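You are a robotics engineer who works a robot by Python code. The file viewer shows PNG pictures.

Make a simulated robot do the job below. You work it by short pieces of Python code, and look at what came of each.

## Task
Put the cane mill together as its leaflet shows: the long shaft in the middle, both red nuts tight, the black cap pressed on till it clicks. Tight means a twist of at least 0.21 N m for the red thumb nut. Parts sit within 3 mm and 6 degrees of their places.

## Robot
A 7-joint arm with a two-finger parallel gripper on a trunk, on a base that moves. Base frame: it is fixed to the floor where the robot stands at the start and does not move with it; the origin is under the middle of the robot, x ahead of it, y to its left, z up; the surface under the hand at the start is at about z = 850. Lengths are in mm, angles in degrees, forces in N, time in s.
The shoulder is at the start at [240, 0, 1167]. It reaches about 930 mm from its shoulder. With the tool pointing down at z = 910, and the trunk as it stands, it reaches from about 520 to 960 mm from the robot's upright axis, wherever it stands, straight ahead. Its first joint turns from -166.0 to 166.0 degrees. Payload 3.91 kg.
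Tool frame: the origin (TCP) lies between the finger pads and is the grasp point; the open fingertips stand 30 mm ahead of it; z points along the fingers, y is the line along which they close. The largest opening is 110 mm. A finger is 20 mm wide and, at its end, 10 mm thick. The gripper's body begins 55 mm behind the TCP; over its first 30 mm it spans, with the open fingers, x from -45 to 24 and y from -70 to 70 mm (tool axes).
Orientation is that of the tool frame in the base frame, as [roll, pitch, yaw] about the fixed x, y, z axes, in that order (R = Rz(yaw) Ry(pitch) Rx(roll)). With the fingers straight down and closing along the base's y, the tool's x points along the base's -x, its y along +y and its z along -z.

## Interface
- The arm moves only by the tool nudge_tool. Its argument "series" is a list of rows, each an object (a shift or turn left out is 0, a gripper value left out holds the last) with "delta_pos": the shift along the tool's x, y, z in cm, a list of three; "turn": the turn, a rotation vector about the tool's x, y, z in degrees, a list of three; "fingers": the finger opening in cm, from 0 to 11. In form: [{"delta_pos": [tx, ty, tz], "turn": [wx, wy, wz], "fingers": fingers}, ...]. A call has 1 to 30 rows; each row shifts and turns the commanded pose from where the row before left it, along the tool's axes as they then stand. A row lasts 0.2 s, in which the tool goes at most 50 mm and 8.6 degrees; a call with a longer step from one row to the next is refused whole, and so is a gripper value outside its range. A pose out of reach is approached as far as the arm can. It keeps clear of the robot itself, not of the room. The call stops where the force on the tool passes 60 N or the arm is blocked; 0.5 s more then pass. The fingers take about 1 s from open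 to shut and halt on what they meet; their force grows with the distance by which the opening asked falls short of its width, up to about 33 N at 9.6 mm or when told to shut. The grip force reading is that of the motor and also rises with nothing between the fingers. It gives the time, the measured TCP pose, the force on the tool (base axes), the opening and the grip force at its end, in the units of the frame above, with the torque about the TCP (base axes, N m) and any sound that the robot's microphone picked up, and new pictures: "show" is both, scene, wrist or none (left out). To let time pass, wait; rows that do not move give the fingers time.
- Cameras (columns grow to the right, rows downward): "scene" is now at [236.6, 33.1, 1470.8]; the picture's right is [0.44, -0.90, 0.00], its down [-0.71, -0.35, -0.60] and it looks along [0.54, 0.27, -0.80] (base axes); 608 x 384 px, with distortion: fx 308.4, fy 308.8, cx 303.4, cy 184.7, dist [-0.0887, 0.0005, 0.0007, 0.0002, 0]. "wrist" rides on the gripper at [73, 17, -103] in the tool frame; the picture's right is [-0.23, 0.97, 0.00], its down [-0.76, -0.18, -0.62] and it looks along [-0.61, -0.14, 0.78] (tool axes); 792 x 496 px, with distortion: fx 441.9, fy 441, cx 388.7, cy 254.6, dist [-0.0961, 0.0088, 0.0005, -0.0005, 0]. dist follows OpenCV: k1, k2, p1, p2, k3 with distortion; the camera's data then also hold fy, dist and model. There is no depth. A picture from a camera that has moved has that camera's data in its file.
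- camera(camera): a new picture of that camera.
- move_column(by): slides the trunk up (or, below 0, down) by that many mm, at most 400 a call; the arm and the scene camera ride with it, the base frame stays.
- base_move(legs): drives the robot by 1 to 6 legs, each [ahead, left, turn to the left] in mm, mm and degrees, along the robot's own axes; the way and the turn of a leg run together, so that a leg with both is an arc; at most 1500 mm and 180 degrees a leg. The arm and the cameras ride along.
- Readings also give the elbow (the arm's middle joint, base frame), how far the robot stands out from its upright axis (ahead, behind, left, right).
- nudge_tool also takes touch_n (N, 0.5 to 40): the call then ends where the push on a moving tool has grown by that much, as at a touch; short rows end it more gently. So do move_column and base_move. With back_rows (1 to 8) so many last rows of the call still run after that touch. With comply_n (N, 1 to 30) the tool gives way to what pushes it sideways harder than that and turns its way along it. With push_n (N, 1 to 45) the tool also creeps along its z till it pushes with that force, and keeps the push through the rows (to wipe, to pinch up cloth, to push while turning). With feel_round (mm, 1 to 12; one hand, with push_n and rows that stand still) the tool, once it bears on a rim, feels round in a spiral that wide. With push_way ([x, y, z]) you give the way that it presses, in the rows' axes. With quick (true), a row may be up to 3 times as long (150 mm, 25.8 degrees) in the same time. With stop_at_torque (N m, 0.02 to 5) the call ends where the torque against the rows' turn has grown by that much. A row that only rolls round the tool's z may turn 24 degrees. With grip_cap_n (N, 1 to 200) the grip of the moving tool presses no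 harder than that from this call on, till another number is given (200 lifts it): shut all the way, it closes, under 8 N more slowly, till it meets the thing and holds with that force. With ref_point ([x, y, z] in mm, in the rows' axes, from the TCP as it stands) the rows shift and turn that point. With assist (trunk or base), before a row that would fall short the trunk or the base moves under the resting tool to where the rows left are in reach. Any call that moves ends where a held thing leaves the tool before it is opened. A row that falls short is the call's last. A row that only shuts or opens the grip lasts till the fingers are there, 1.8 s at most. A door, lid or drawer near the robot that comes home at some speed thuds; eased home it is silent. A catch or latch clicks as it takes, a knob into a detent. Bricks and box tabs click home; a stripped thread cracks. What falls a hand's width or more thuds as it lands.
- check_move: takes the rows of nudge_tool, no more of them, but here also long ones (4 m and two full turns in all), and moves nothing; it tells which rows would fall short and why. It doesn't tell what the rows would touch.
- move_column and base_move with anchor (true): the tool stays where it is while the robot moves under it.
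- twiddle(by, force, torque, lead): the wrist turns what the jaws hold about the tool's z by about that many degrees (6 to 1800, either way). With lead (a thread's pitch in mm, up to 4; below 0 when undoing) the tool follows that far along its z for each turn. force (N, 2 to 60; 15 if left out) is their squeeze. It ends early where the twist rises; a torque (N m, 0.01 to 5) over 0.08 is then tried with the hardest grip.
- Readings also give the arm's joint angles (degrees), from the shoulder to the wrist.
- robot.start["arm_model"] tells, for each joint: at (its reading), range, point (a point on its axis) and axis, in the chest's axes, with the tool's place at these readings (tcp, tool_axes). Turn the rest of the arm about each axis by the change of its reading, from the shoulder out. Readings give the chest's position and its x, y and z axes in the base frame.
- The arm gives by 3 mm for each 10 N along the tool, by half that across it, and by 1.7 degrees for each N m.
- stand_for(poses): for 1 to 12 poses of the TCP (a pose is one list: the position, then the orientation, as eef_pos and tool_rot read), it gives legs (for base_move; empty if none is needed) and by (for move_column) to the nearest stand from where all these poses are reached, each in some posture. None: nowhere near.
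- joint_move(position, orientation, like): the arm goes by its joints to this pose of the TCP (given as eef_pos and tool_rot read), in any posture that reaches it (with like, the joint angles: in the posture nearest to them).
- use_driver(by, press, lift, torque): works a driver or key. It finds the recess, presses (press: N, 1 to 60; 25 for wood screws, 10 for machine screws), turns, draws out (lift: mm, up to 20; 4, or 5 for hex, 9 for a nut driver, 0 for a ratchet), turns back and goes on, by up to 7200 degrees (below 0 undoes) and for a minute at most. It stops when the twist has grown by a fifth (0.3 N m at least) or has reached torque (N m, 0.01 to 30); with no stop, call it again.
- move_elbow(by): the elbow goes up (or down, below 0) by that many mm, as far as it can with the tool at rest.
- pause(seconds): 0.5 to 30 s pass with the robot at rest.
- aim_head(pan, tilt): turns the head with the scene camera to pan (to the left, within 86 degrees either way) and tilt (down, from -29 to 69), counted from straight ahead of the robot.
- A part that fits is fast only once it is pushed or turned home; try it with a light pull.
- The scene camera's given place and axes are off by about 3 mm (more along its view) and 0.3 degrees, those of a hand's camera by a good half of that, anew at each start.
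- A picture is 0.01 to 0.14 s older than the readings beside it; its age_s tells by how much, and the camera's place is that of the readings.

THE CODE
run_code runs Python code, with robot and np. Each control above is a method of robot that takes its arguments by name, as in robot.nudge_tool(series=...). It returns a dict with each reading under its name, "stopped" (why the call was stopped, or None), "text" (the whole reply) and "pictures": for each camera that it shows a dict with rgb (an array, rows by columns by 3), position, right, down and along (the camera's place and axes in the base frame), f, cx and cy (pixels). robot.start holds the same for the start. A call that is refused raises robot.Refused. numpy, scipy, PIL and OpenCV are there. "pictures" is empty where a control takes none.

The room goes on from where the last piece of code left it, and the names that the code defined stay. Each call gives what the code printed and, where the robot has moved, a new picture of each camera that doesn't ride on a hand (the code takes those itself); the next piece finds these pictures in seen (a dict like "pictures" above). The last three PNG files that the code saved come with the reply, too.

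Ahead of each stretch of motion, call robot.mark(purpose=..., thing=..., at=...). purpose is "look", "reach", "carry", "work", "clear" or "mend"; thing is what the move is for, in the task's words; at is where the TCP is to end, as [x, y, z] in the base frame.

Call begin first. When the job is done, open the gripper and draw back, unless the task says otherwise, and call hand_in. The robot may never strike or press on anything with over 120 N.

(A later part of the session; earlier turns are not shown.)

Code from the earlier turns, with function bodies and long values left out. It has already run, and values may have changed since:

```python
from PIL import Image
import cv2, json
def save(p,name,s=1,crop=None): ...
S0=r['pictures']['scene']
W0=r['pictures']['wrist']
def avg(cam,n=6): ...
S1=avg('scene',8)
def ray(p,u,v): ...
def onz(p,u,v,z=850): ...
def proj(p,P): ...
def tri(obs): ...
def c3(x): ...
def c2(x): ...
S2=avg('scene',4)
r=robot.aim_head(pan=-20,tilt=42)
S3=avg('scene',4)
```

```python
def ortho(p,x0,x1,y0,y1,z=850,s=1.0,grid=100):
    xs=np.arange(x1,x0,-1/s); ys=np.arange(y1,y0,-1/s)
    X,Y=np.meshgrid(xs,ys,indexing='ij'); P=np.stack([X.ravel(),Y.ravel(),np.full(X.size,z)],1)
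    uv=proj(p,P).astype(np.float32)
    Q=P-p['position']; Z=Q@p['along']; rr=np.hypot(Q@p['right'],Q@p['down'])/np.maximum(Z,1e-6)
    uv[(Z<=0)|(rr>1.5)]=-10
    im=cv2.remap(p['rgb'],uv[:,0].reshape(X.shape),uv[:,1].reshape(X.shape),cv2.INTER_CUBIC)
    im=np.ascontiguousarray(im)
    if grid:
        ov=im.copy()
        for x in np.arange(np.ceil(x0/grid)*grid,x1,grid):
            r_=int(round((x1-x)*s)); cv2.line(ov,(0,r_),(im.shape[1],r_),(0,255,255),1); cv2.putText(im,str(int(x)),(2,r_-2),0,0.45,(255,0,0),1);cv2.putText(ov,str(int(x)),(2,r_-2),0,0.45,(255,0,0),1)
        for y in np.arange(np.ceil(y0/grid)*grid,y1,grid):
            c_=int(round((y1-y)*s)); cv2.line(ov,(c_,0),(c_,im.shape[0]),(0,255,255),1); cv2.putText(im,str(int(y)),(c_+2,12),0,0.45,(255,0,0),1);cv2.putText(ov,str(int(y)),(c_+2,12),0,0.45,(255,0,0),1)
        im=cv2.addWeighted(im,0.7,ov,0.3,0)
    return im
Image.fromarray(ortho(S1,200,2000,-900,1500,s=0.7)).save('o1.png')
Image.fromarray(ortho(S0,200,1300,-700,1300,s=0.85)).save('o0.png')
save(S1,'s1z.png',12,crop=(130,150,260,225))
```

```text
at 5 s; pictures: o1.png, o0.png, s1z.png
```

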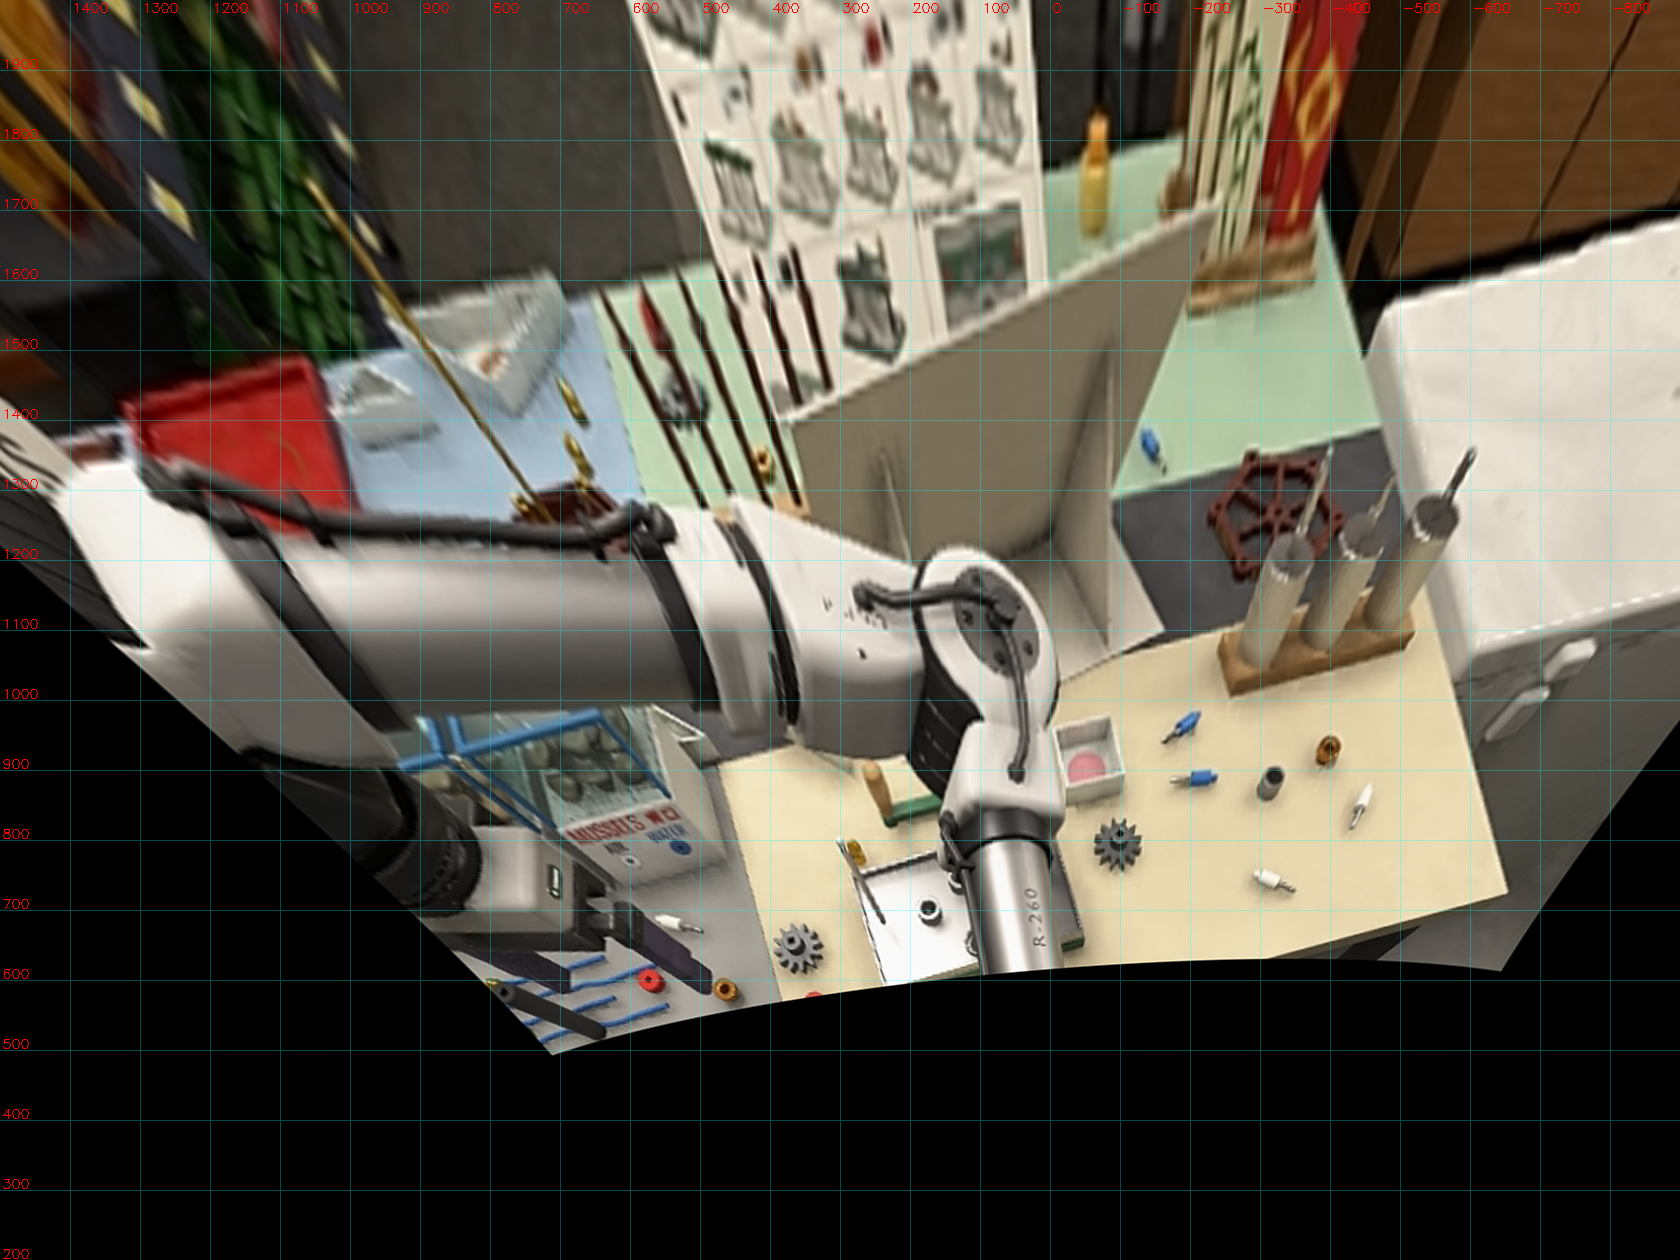

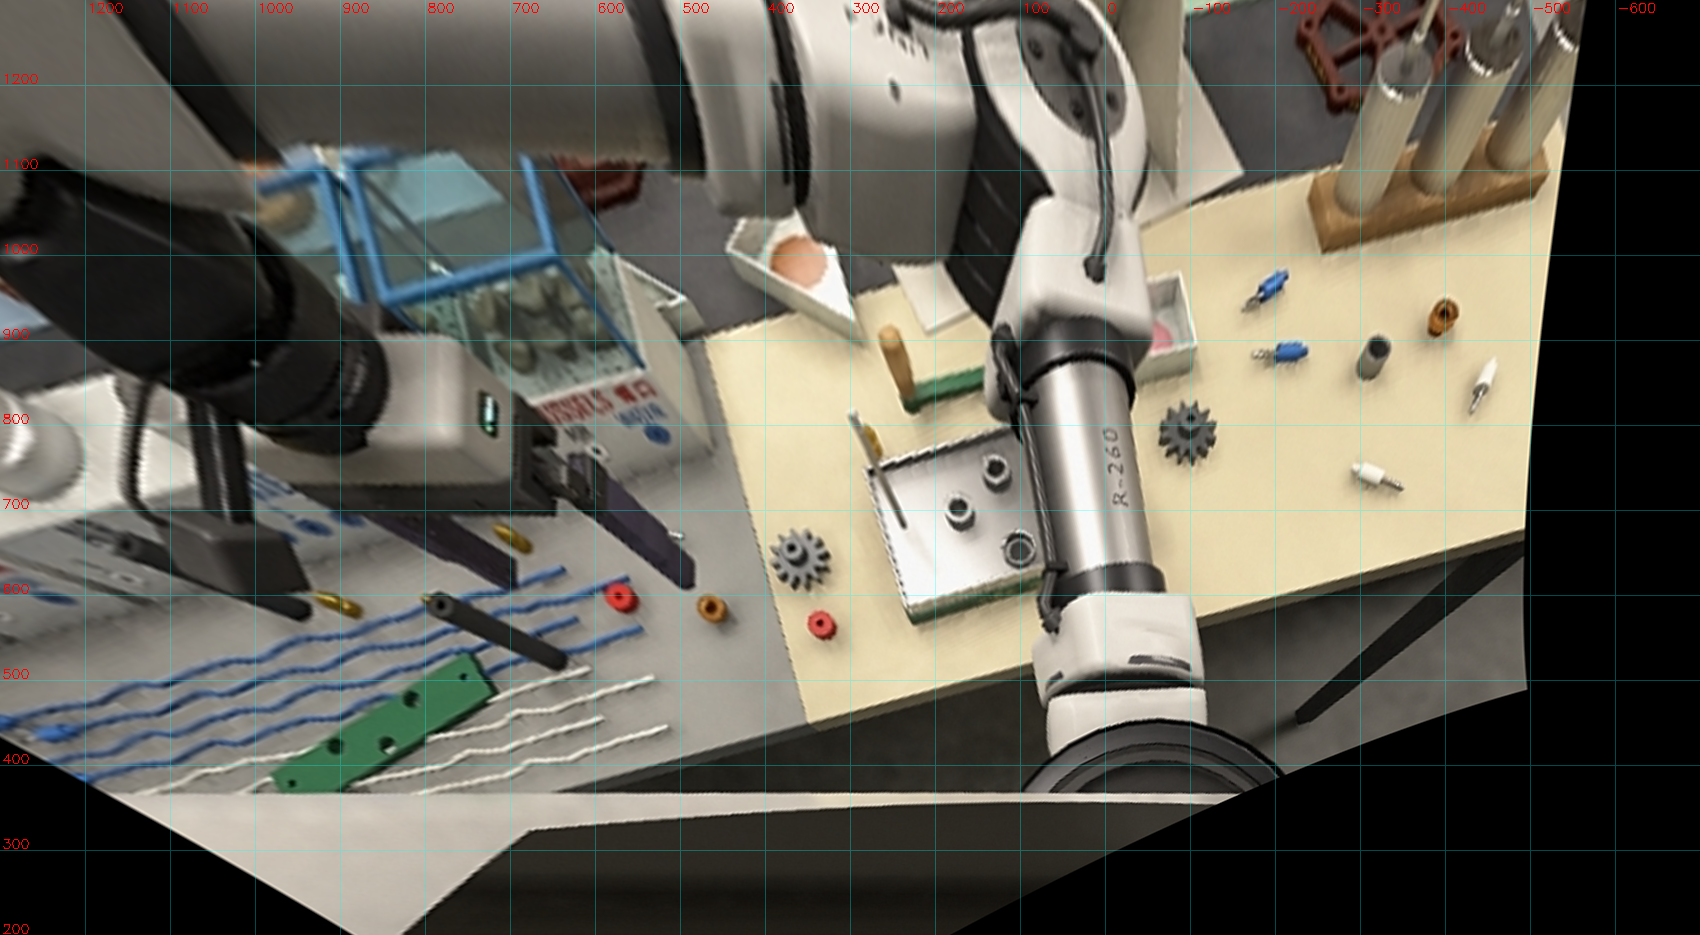

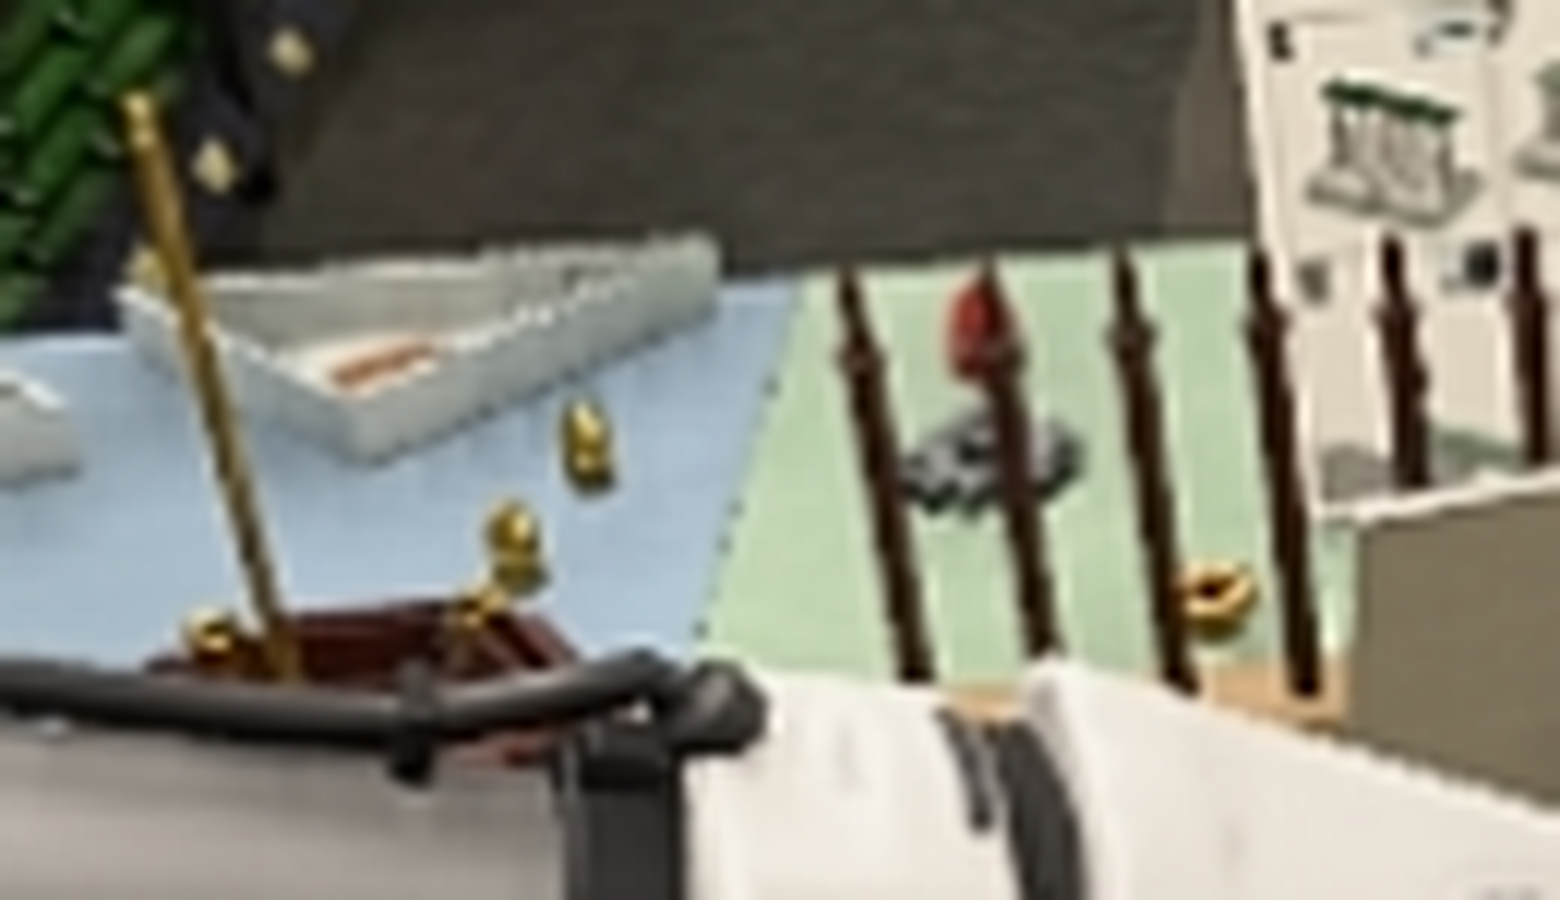

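```python
from scipy.spatial.transform import Rotation as Ro, Slerp
import time
ST=dict(robot.start)
LOG=[]
def upd(r,quiet=False):
    global ST
    ST=r; LOG.append({k:v for k,v in r.items() if k!='pictures'})
    if not quiet:
        ex=[l for l in r['text'].split('\n') if not l.startswith(('clock','eef_pos','tool_rot','wrist_force','ft_torque','opening','grip_force','joint angles','elbow','trunk travel','robot x','stands out','chest','head pan'))]
        print('t',r['clock'],'pos',r['eef_pos'],'rot',r['tool_rot'],'F',r['wrist_force'],'T',r['ft_torque'],'op',r['opening'],'gf',r['grip_force'],'\n   J',r['joint angles'],'elb',r['elbow'],'base',r['robot x, y, heading'],'chestz',r['chest position'][2],'| stopped:',r['stopped'],'|',' '.join(ex))
    return r
def pose(r=None):
    r=r or ST
    return np.array(r['eef_pos'],float),Ro.from_euler('xyz',r['tool_rot'],degrees=True)
def Rd(yaw=0,a=0,b=0):
    # fingers down; yaw=0: camera on the -x side, closing along y; a: fingers lean away from camera side
    return Ro.from_euler('z',yaw,degrees=True)*Ro.from_euler('x',b,degrees=True)*Ro.from_euler('y',-a,degrees=True)*Ro.from_matrix(np.diag([-1.,1,-1]))
def eul(R): return [round(float(v),2) for v in R.as_euler('xyz',degrees=True)]
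def mkrows(poses,start=None):
    p,R=start or pose(); rows=[]
    for q in poses:
        p2,R2,f=q
        d=R.inv().apply(np.array(p2)-p)/10; w=(R.inv()*R2).as_rotvec(degrees=True)
        row={'delta_pos':[float(x) for x in d],'turn':[float(x) for x in w]}
        if f is not None: row['fingers']=float(f)/10
        rows.append(row); p,R=np.array(p2,float),R2
    return rows
def path(wps,step=40,astep=7.5,start=None,blend=40,ease=True):
    # wps: list of (pos,R or None,fingers or None); corners are rounded
    p,R=start or pose()
    P=[p];Rs=[R];Fs=[None]
    for w in wps:
        P.append(np.array(w[0],float)); Rs.append(w[1] if len(w)>1 and w[1] is not None else Rs[-1]); Fs.append(w[2] if len(w)>2 else None)
    L=[max(np.linalg.norm(P[i+1]-P[i])/step,np.degrees((Rs[i].inv()*Rs[i+1]).magnitude())/astep,1e-3) for i in range(len(P)-1)]
    T=np.r_[0,np.cumsum(L)]; tot=T[-1]
    sl=Slerp(T,Ro.concatenate(Rs)); Pa=np.array(P)
    lin=lambda t:np.array([np.interp(t,T,Pa[:,k]) for k in range(3)])
    def at(t):
        for i in range(1,len(T)-1):
            h=min(blend/step,L[i-1]/2,L[i]/2)
            if h>0 and abs(t-T[i])<h:
                s=(t-T[i]+h)/(2*h); return (1-s)**2*lin(T[i]-h)+2*s*(1-s)*Pa[i]+s*s*lin(T[i]+h)
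        return lin(t)
    if ease and tot>1.5:
        n=int(np.ceil(tot+1)); w=np.ones(n); w[0]=w[-1]=0.5
    else:
        n=max(1,int(np.ceil(tot))); w=np.ones(n)
    ts=np.cumsum(w)/w.sum()*tot; ts[-1]=tot
    out=[]
    for t in ts:
        i=min(max(np.searchsorted(T,t-1e-9),1),len(T)-1)
        out.append((at(t),sl(min(t,tot)),Fs[i]))
    return out
def go(wps,step=40,astep=7.5,blend=40,show='none',check=False,hold=0,quiet=False,ease=True,**kw):
    ps=path(wps,step,astep,blend=blend,ease=ease); rows=mkrows(ps)
    rows+= [{} for i in range(hold)] if False else [{'delta_pos':[0,0,0]} for i in range(hold)]
    if check:
        if len(rows)>30: rows=mkrows(path(wps,step*len(rows)/27,astep*len(rows)/27,blend=blend))
        r=robot.check_move(series=rows); print(r['text']); return r
    while rows:
        k=len(rows) if len(rows)<=30 else min(30,(len(rows)+1)//2)
        ch,rows=rows[:k],rows[k:]
        r=upd(robot.nudge_tool(series=ch,show=show if not rows else 'none',**kw),quiet or bool(rows))
        if r['stopped']:
            if rows: upd(r)
            break
    return r
go([([950,230,1260],Rd(3,35))],check=True)
go([([990,230,1240],Rd(3,42))],check=True)
```

```text
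every row is in reach
every row is in reach
at 5 s; pictures: scene
```

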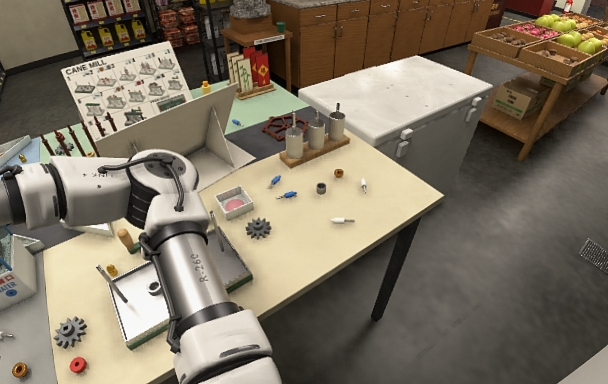

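```python
robot.mark(purpose='look',thing='leaflet',at=[1010,230,1245])
go([([700,300,1230],Rd(2,15)),([1010,230,1245],Rd(3,42))],check=True)
r=go([([700,300,1230],Rd(2,15)),([1010,230,1245],Rd(3,42))])
W1=avg('wrist',6); save(W1,'w1.png',2)
```

```text
every row is in reach
t 8.5 pos [1007.9, 230.8, 1246.2] rot [-179.7, 41.9, -176.8] F [-0.1, -0.1, -0.1] T [0.03, 0.03, 0.01] op 110.0 gf 0.1 
   J [-1.5, 107.7, -82.5, 34.3, 70.9, -73.6, 33.9] elb [581.2, 40.0, 1281.0] base [3.2, 0.7, -0.0] chestz 1166.3 | stopped: None | joints allow a turn about the tool's z of: [140.0, -200.0]
at 9 s; pictures: scene, w1.png
```

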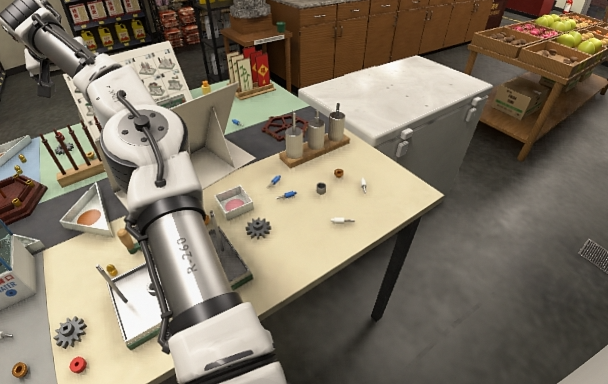

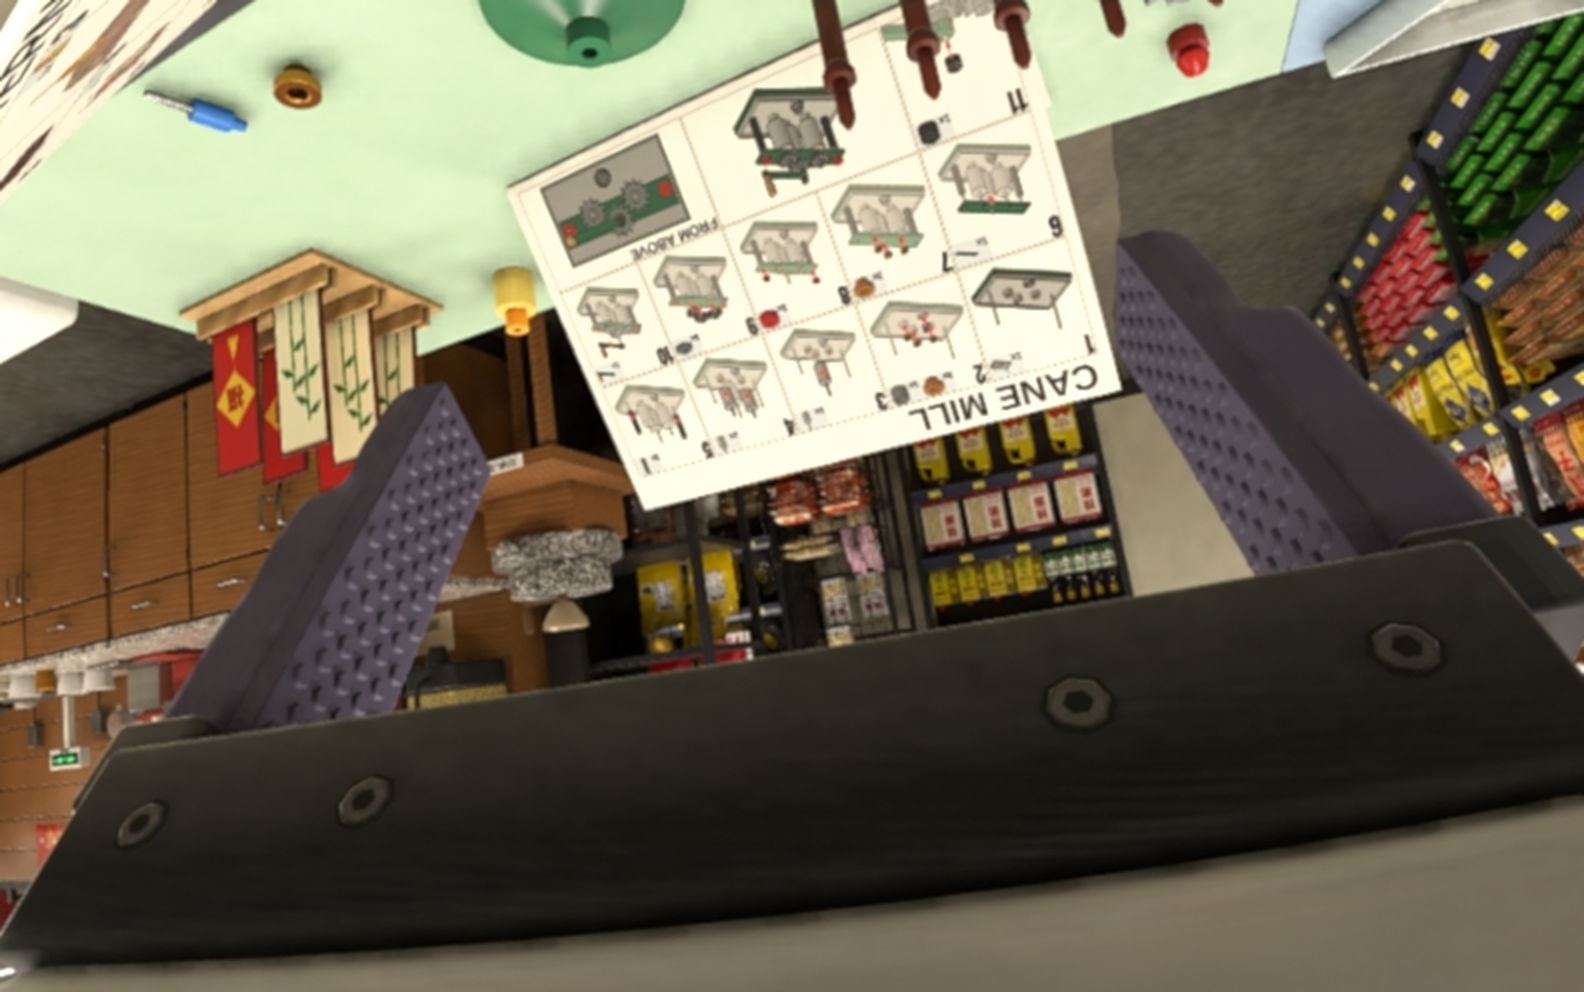

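```python
W1=avg('wrist',12)
def rectify(p,quad,w,h):
    K=np.array([[p['f'],0,p['cx']],[0,p['fy'],p['cy']],[0,0,1.]]); D=np.array(p['dist'],float)
    n=cv2.undistortPoints(np.array(quad,float)[:,None],K,D)[:,0].astype(np.float32)
    H=cv2.getPerspectiveTransform(np.float32([[0,0],[w,0],[w,h],[0,h]]),n)
    U,V=np.meshgrid(np.arange(w),np.arange(h)); q=np.stack([U.ravel(),V.ravel(),np.ones(U.size)],1)@H.T
    uv=cv2.projectPoints((q/q[:,2:]).astype(np.float64),np.zeros(3),np.zeros(3),K,D)[0][:,0].astype(np.float32)
    return cv2.remap(p['rgb'],uv[:,0].reshape(h,w),uv[:,1].reshape(h,w),cv2.INTER_LANCZOS4)
L=rectify(W1,[(c2(1121),c2(392)),(c2(645),c2(510)),(c2(507),c2(187)),(c2(1020),c2(-45))],1800,1400)
Ls=cv2.addWeighted(L,2.2,cv2.GaussianBlur(L,(0,0),7),-1.2,0)
Image.fromarray(Ls).save('leaf.png')
print(tri([(W1,c2(1121),c2(392)),(S1,c3(690),c3(374))]),tri([(W1,c2(645),c2(510)),(S1,c3(966),c3(354))]))
for u,v in [(297,88),(585,0),(1188,40),(507,187)]: print(onz(W1,c2(u),c2(v),855).round())
```

```text
(array([1513.82976914,  438.98121495, 1120.11154441]), [array([-1. , -0.1]), array([-0.3, -0.1])]) (array([1668.7354123 ,   47.01346361, 1114.49117149]), [array([-0.1, -0.3]), array([-0. , -0.1])])
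[1352.  -78.  855.]
[1341.  128.  855.]
[1501.  554.  855.]
[1521.    0.  855.]
at 9 s; pictures: leaf.png
```

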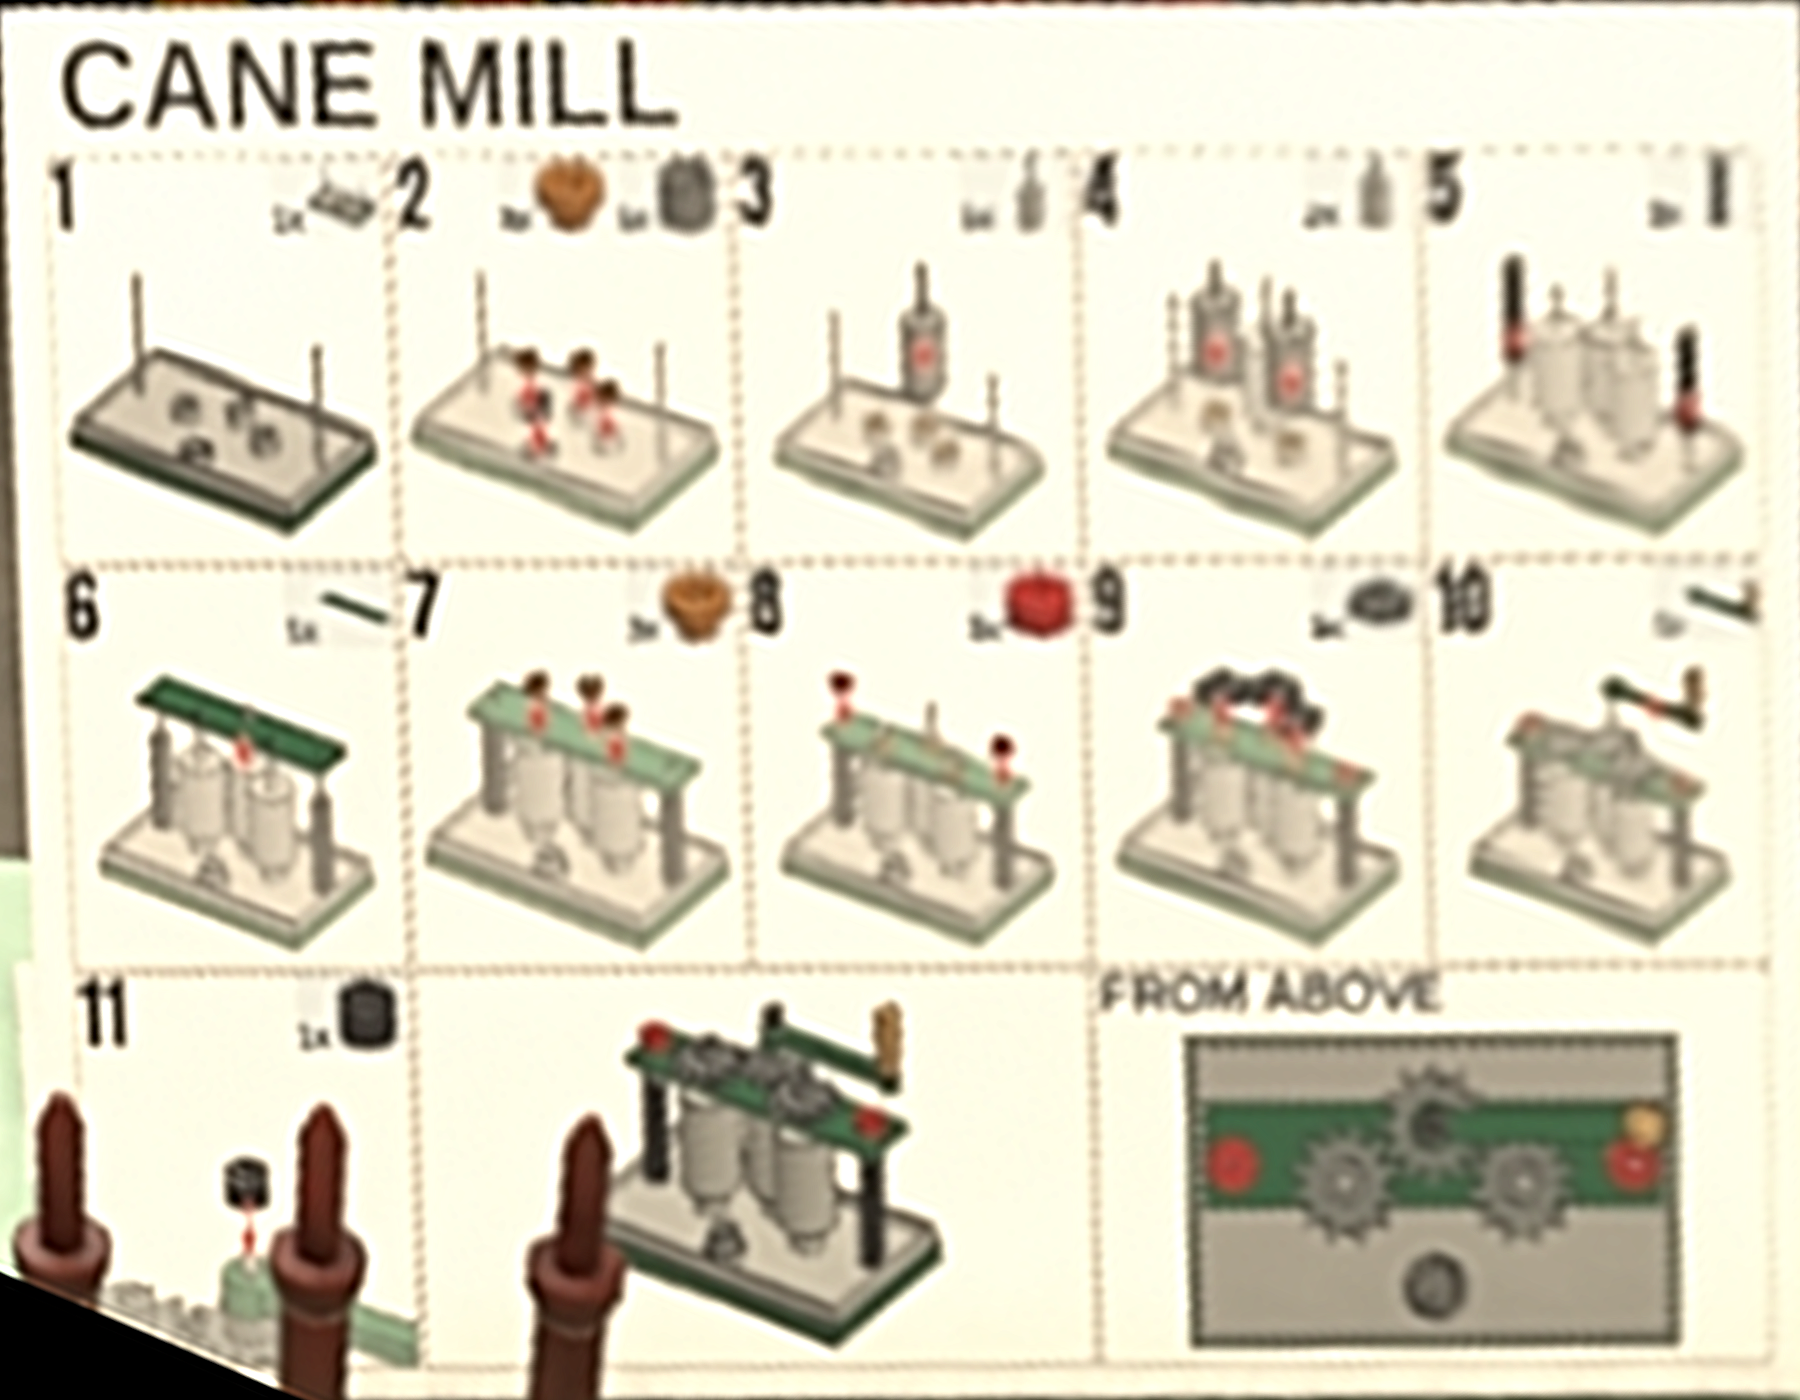

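```python
robot.mark(purpose='look',thing='bushes',at=[1008,231,1246])
r=robot.aim_head(pan=48,tilt=36); S4=avg('scene',6)
save(S4,'s4.png',3)
Image.fromarray(ortho(S4,100,1700,0,2000,s=0.85)).save('o1.png')
```

```text
at 10 s; pictures: scene, s4.png, o1.png
```

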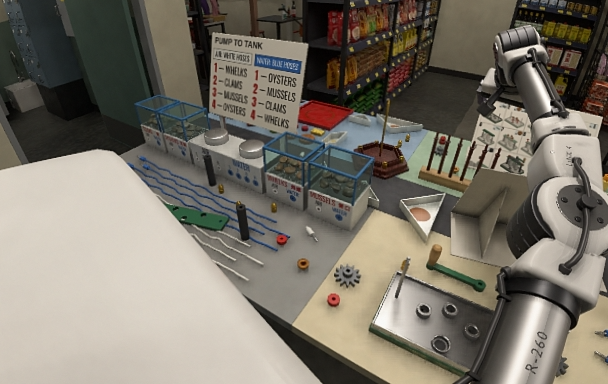

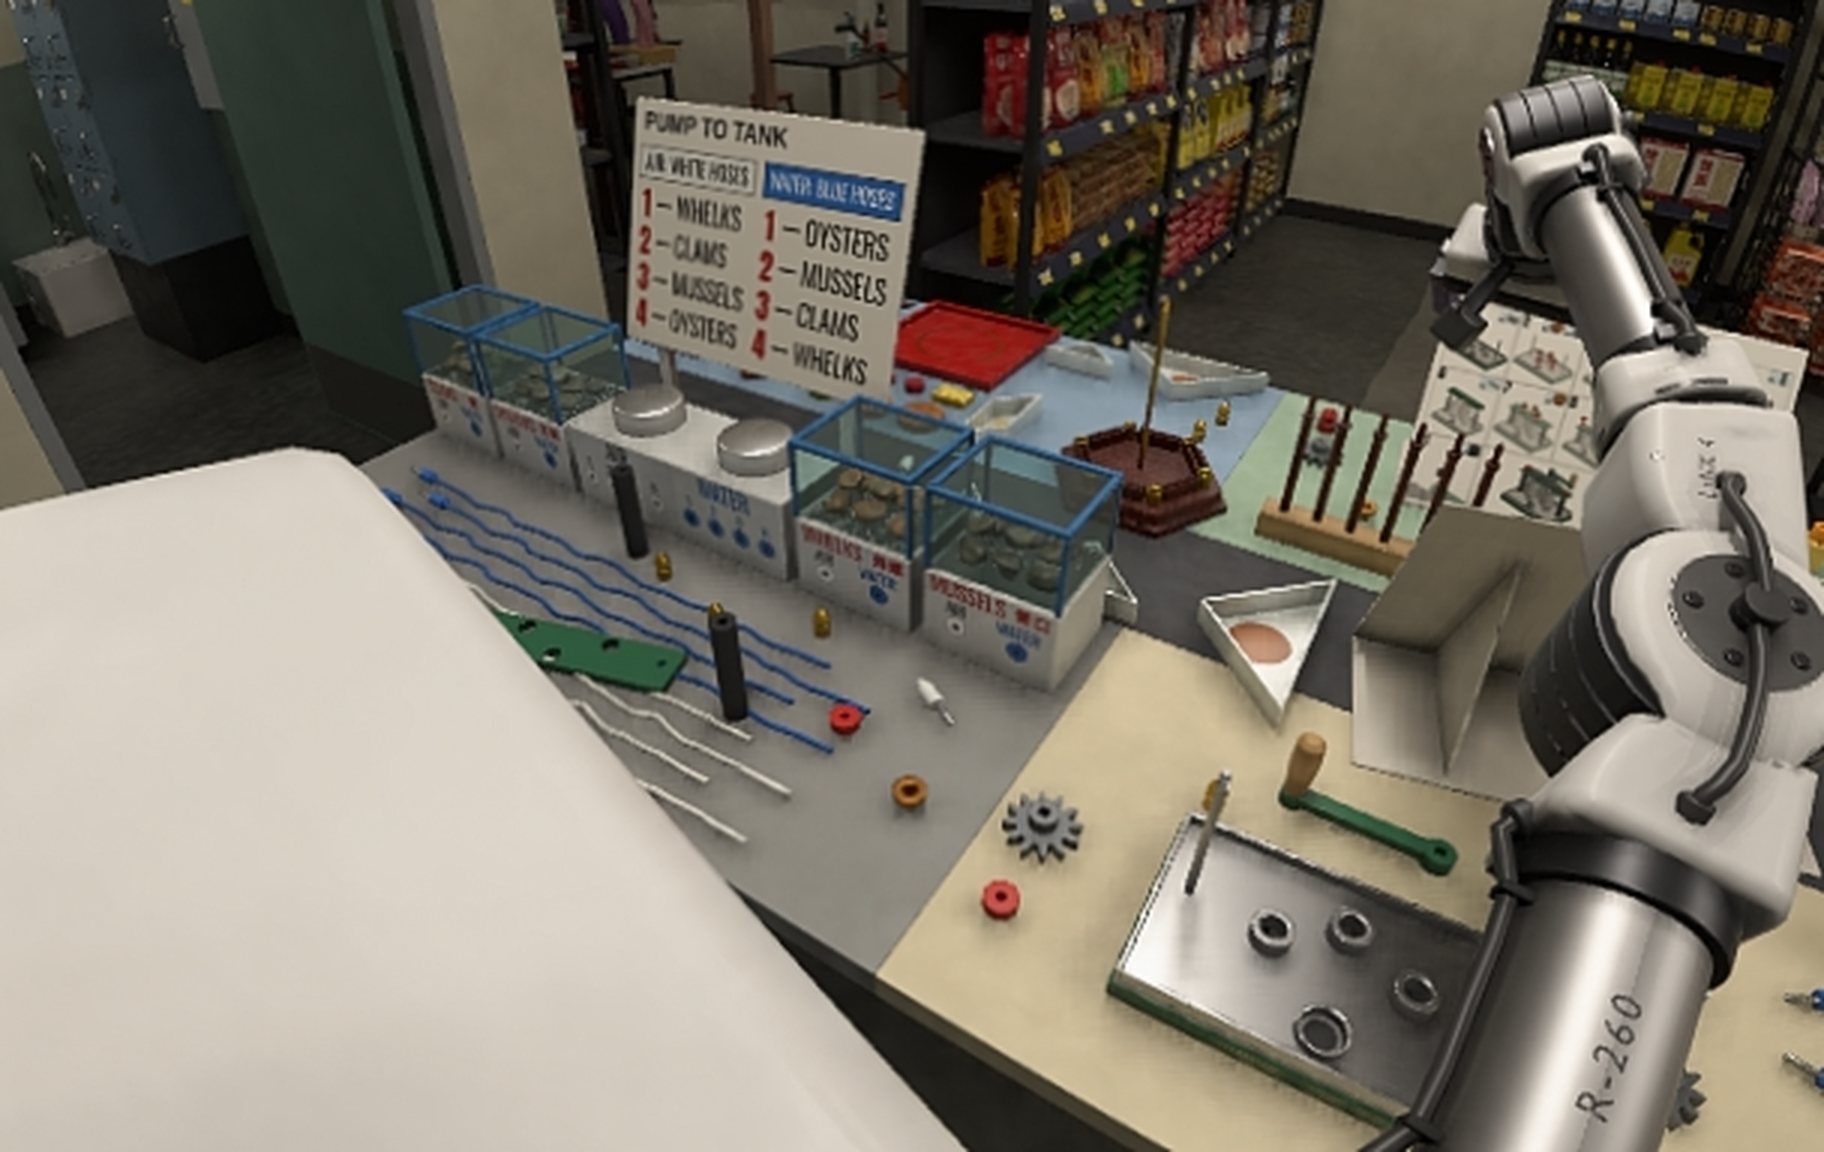

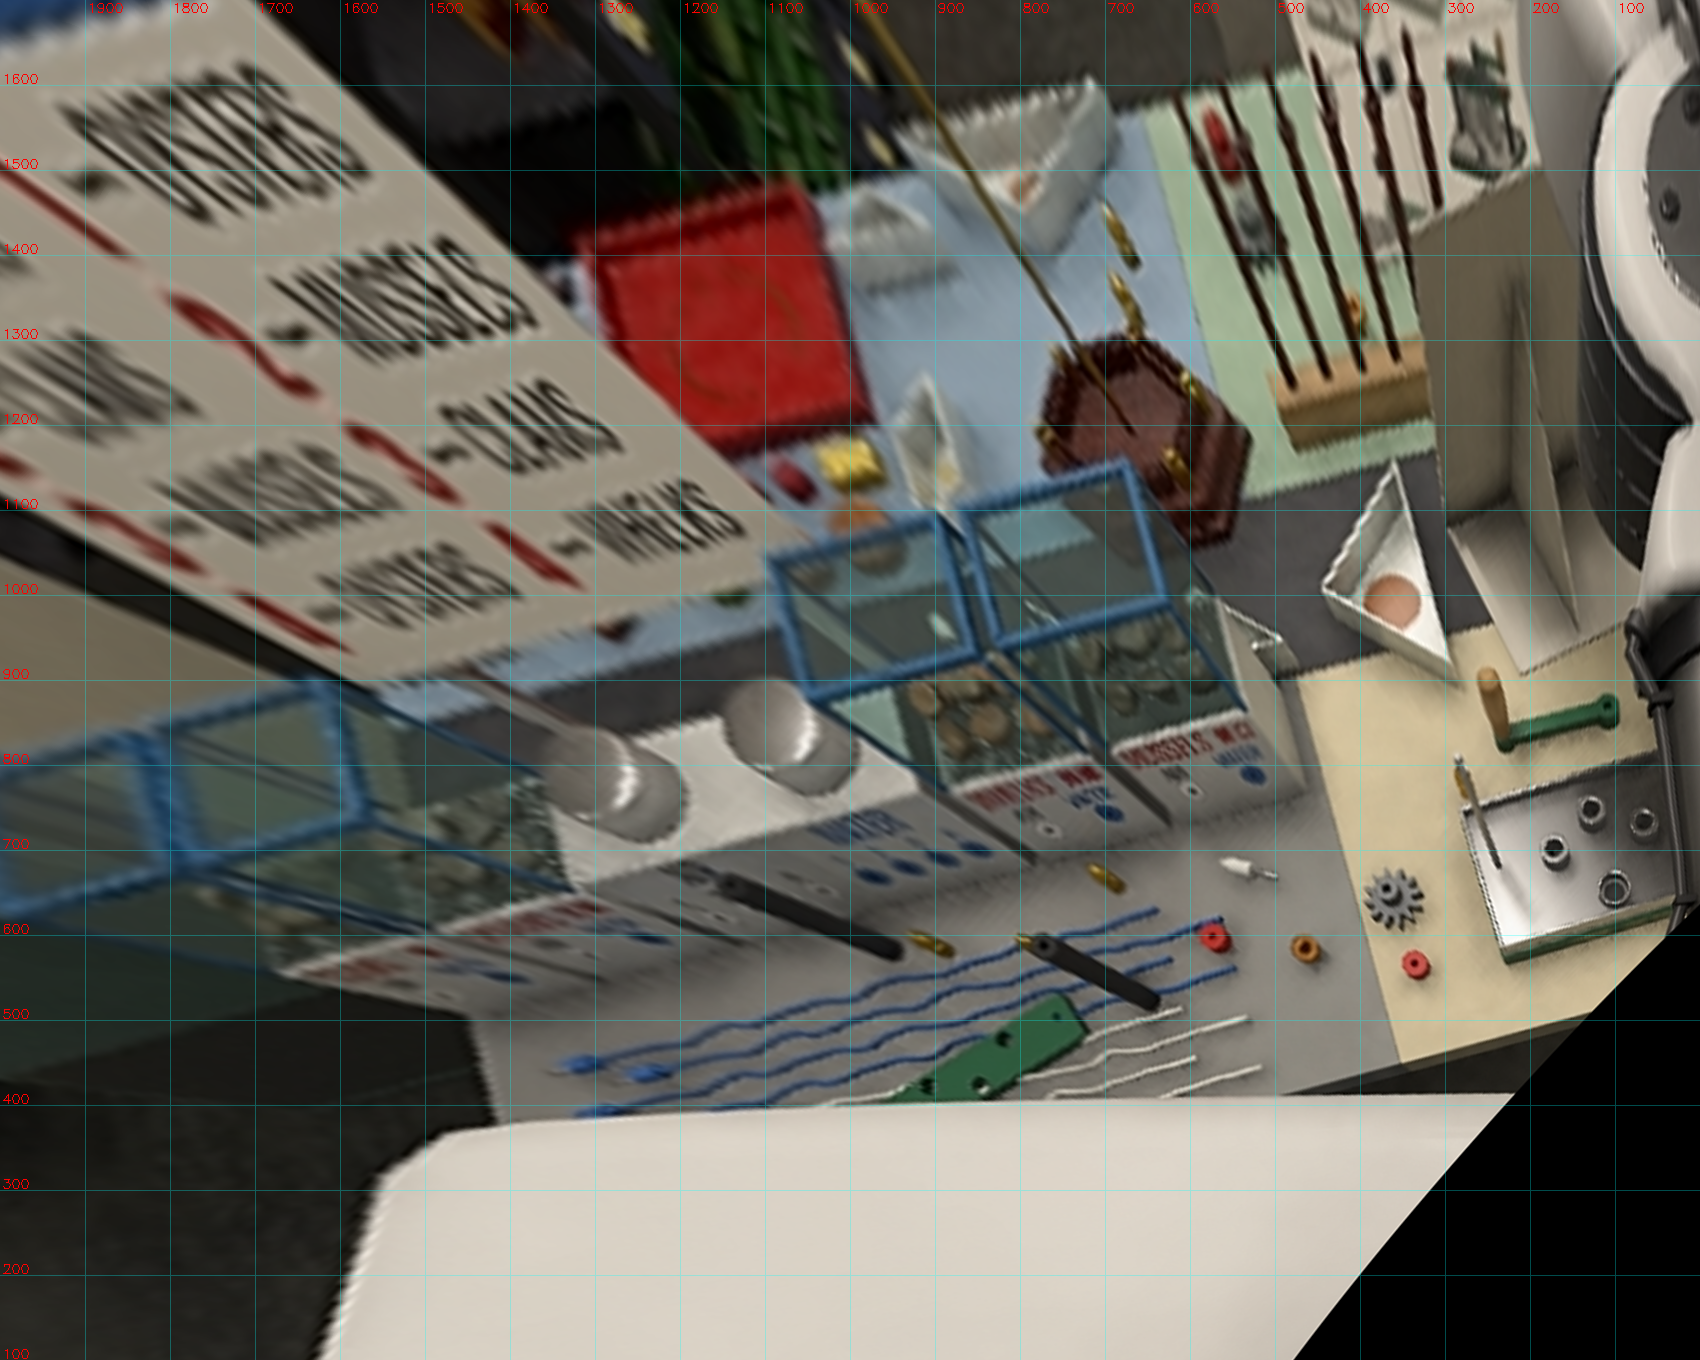

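```python
robot.mark(purpose='look',thing='bushes',at=[910,190,1245])
go([([910,190,1245],Rd(3,14))],check=True)
r=go([([910,190,1245],Rd(3,14))])
W2=avg('wrist',6)
def savew(p,name,s=2,rows=370):
    im=Image.fromarray(p['rgb']).crop((0,0,792,rows)); im=im.resize((int(im.width*s),int(im.height*s)),Image.LANCZOS); im.save(name)
savew(W2,'w2.png',2.3)
```

```text
every row is in reach
t 11.7 pos [911.1, 189.5, 1246.1] rot [179.6, 14.3, -176.9] F [-1.3, 0.6, 0.6] T [0.05, -0.03, -0.01] op 110.0 gf 0.0 
   J [2.7, 109.3, -74.5, 37.0, 82.1, -102.3, 31.3] elb [579.0, 17.3, 1294.0] base [3.2, 0.7, -0.0] chestz 1166.3 | stopped: None | joints allow a turn about the tool's z of: [140.0, -200.0]
at 12 s; pictures: scene, w2.png
```

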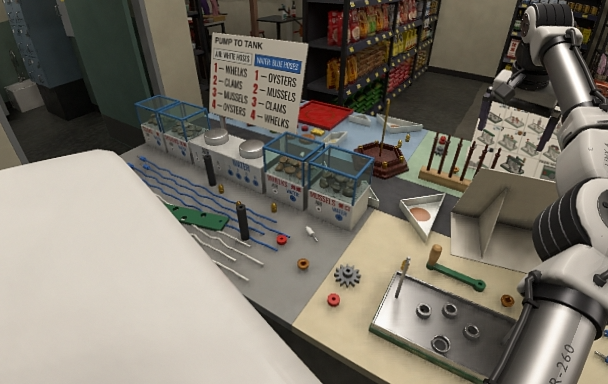

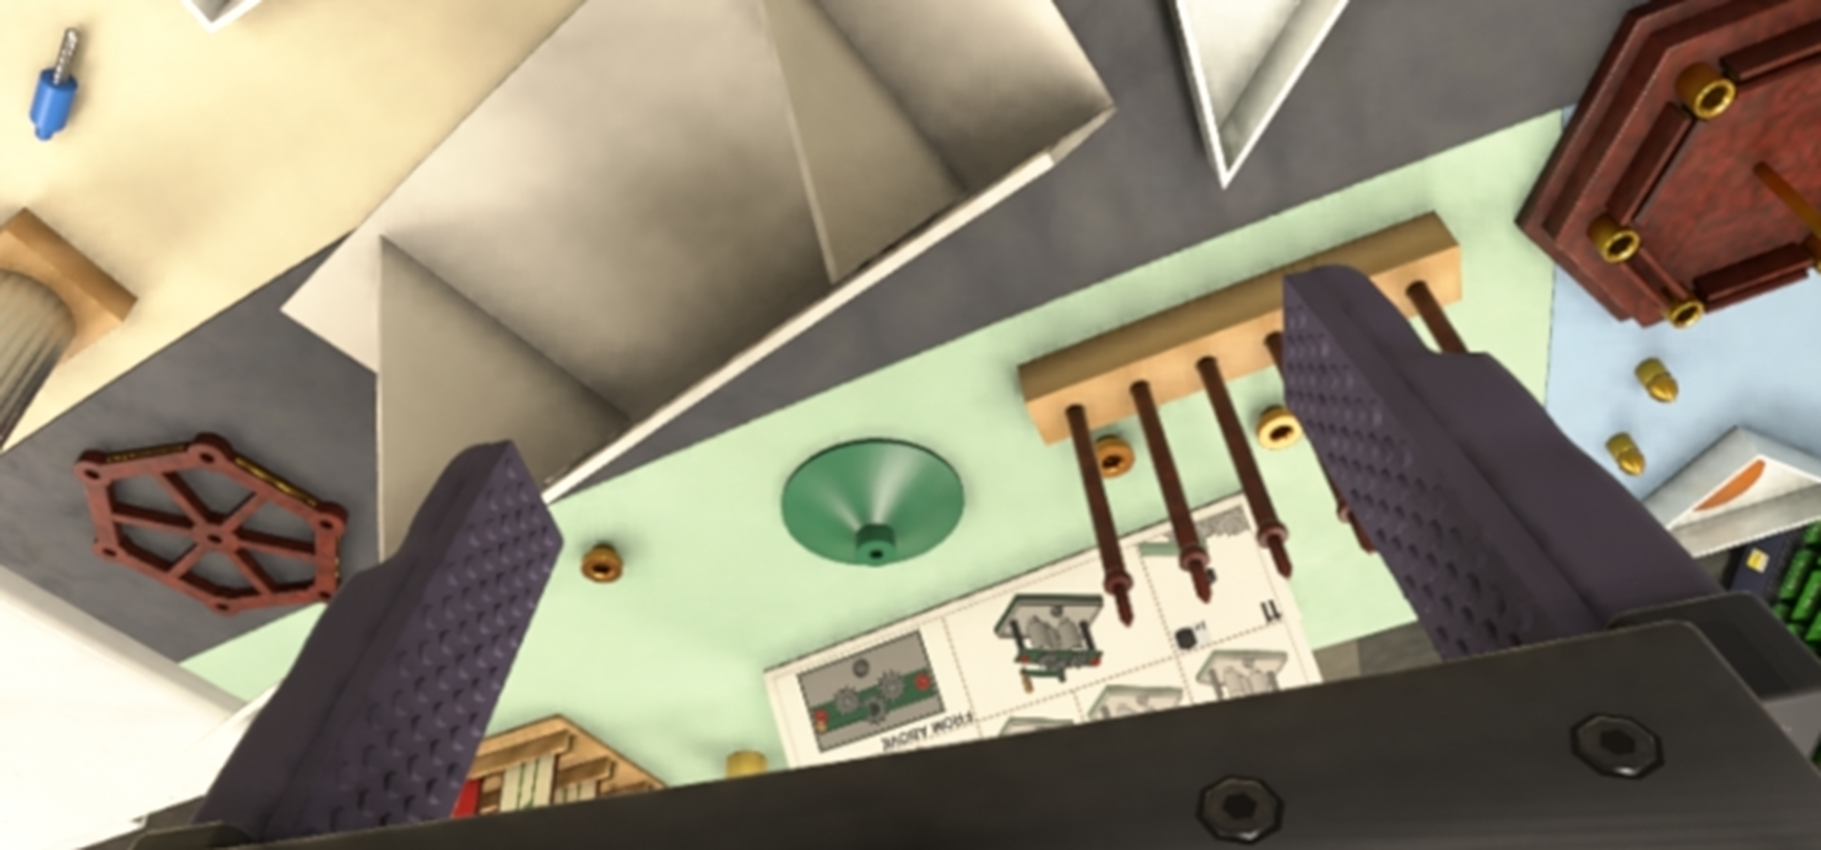

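```python
def cs(x,s): return (x+.5)/s-.5
def T(name,*obs):
    X,res=tri([(p,cs(u,s),cs(v,s)) for p,u,v,s in obs]); print(name,X.round(1),[list(q) for q in res]); return X
S5=avg('scene',6)
T('boardTL',(W2,1050,160,2.3),(S1,730,580,3))
T('boardTR',(W2,545,495,2.3),(S1,1130,507,3))
T('bushF1',(W2,601,566,2.3),(W1,297,90,2))
T('bushF3',(W2,1279,430,2.3),(S1,693,598,3))
print('bushF2',onz(W2,cs(1113,2.3),cs(460,2.3),866))
T('rackpost',(W2,1128,624,2.3),(W1,848,126,2))
T('leafBR',(W2,765,671,2.3),(W1,507,187,2))
T('cone',(W2,876,553,2.3),(W1,590,53,2))
print('bushN',onz(S5,508,300,865))
T('rodL',(S0,932,418,3),(S4,1226,775,3))
save(S5,'s5.png',8,crop=(360,230,560,384))
```

```text
boardTL [ 947.7  229.9 1109.1] [[np.float64(-3.0), np.float64(1.7)], [np.float64(-0.7), np.float64(0.1)]]
boardTR [1166.1  -78.2 1033.6] [[np.float64(-59.9), np.float64(53.8)], [np.float64(-22.6), np.float64(15.9)]]
bushF1 [1338.   -68.3  869. ] [[np.float64(0.0), np.float64(0.2)], [np.float64(-0.1), np.float64(-0.3)]]
bushF3 [1308.7  400.5  869.6] [[np.float64(-1.5), np.float64(0.4)], [np.float64(-0.6), np.float64(0.0)]]
bushF2 [1316.26707219  294.49458437  866.        ]
rackpost [1220.9  263.5 1059.7] [[np.float64(-0.0), np.float64(-0.2)], [np.float64(0.1), np.float64(0.1)]]
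leafBR [1499.7    8.   868.9] [[np.float64(0.0), np.float64(0.0)], [np.float64(-0.1), np.float64(-0.1)]]
cone [1326.4  131.1  906.5] [[np.float64(0.0), np.float64(0.5)], [np.float64(-0.2), np.float64(-0.7)]]
bushN [858.87558718  37.4821354  865.        ]
rodL [674.1 233.6 999.5] [[np.float64(-0.1), np.float64(0.2)], [np.float64(0.2), np.float64(-0.2)]]
at 12 s; pictures: s5.png
```

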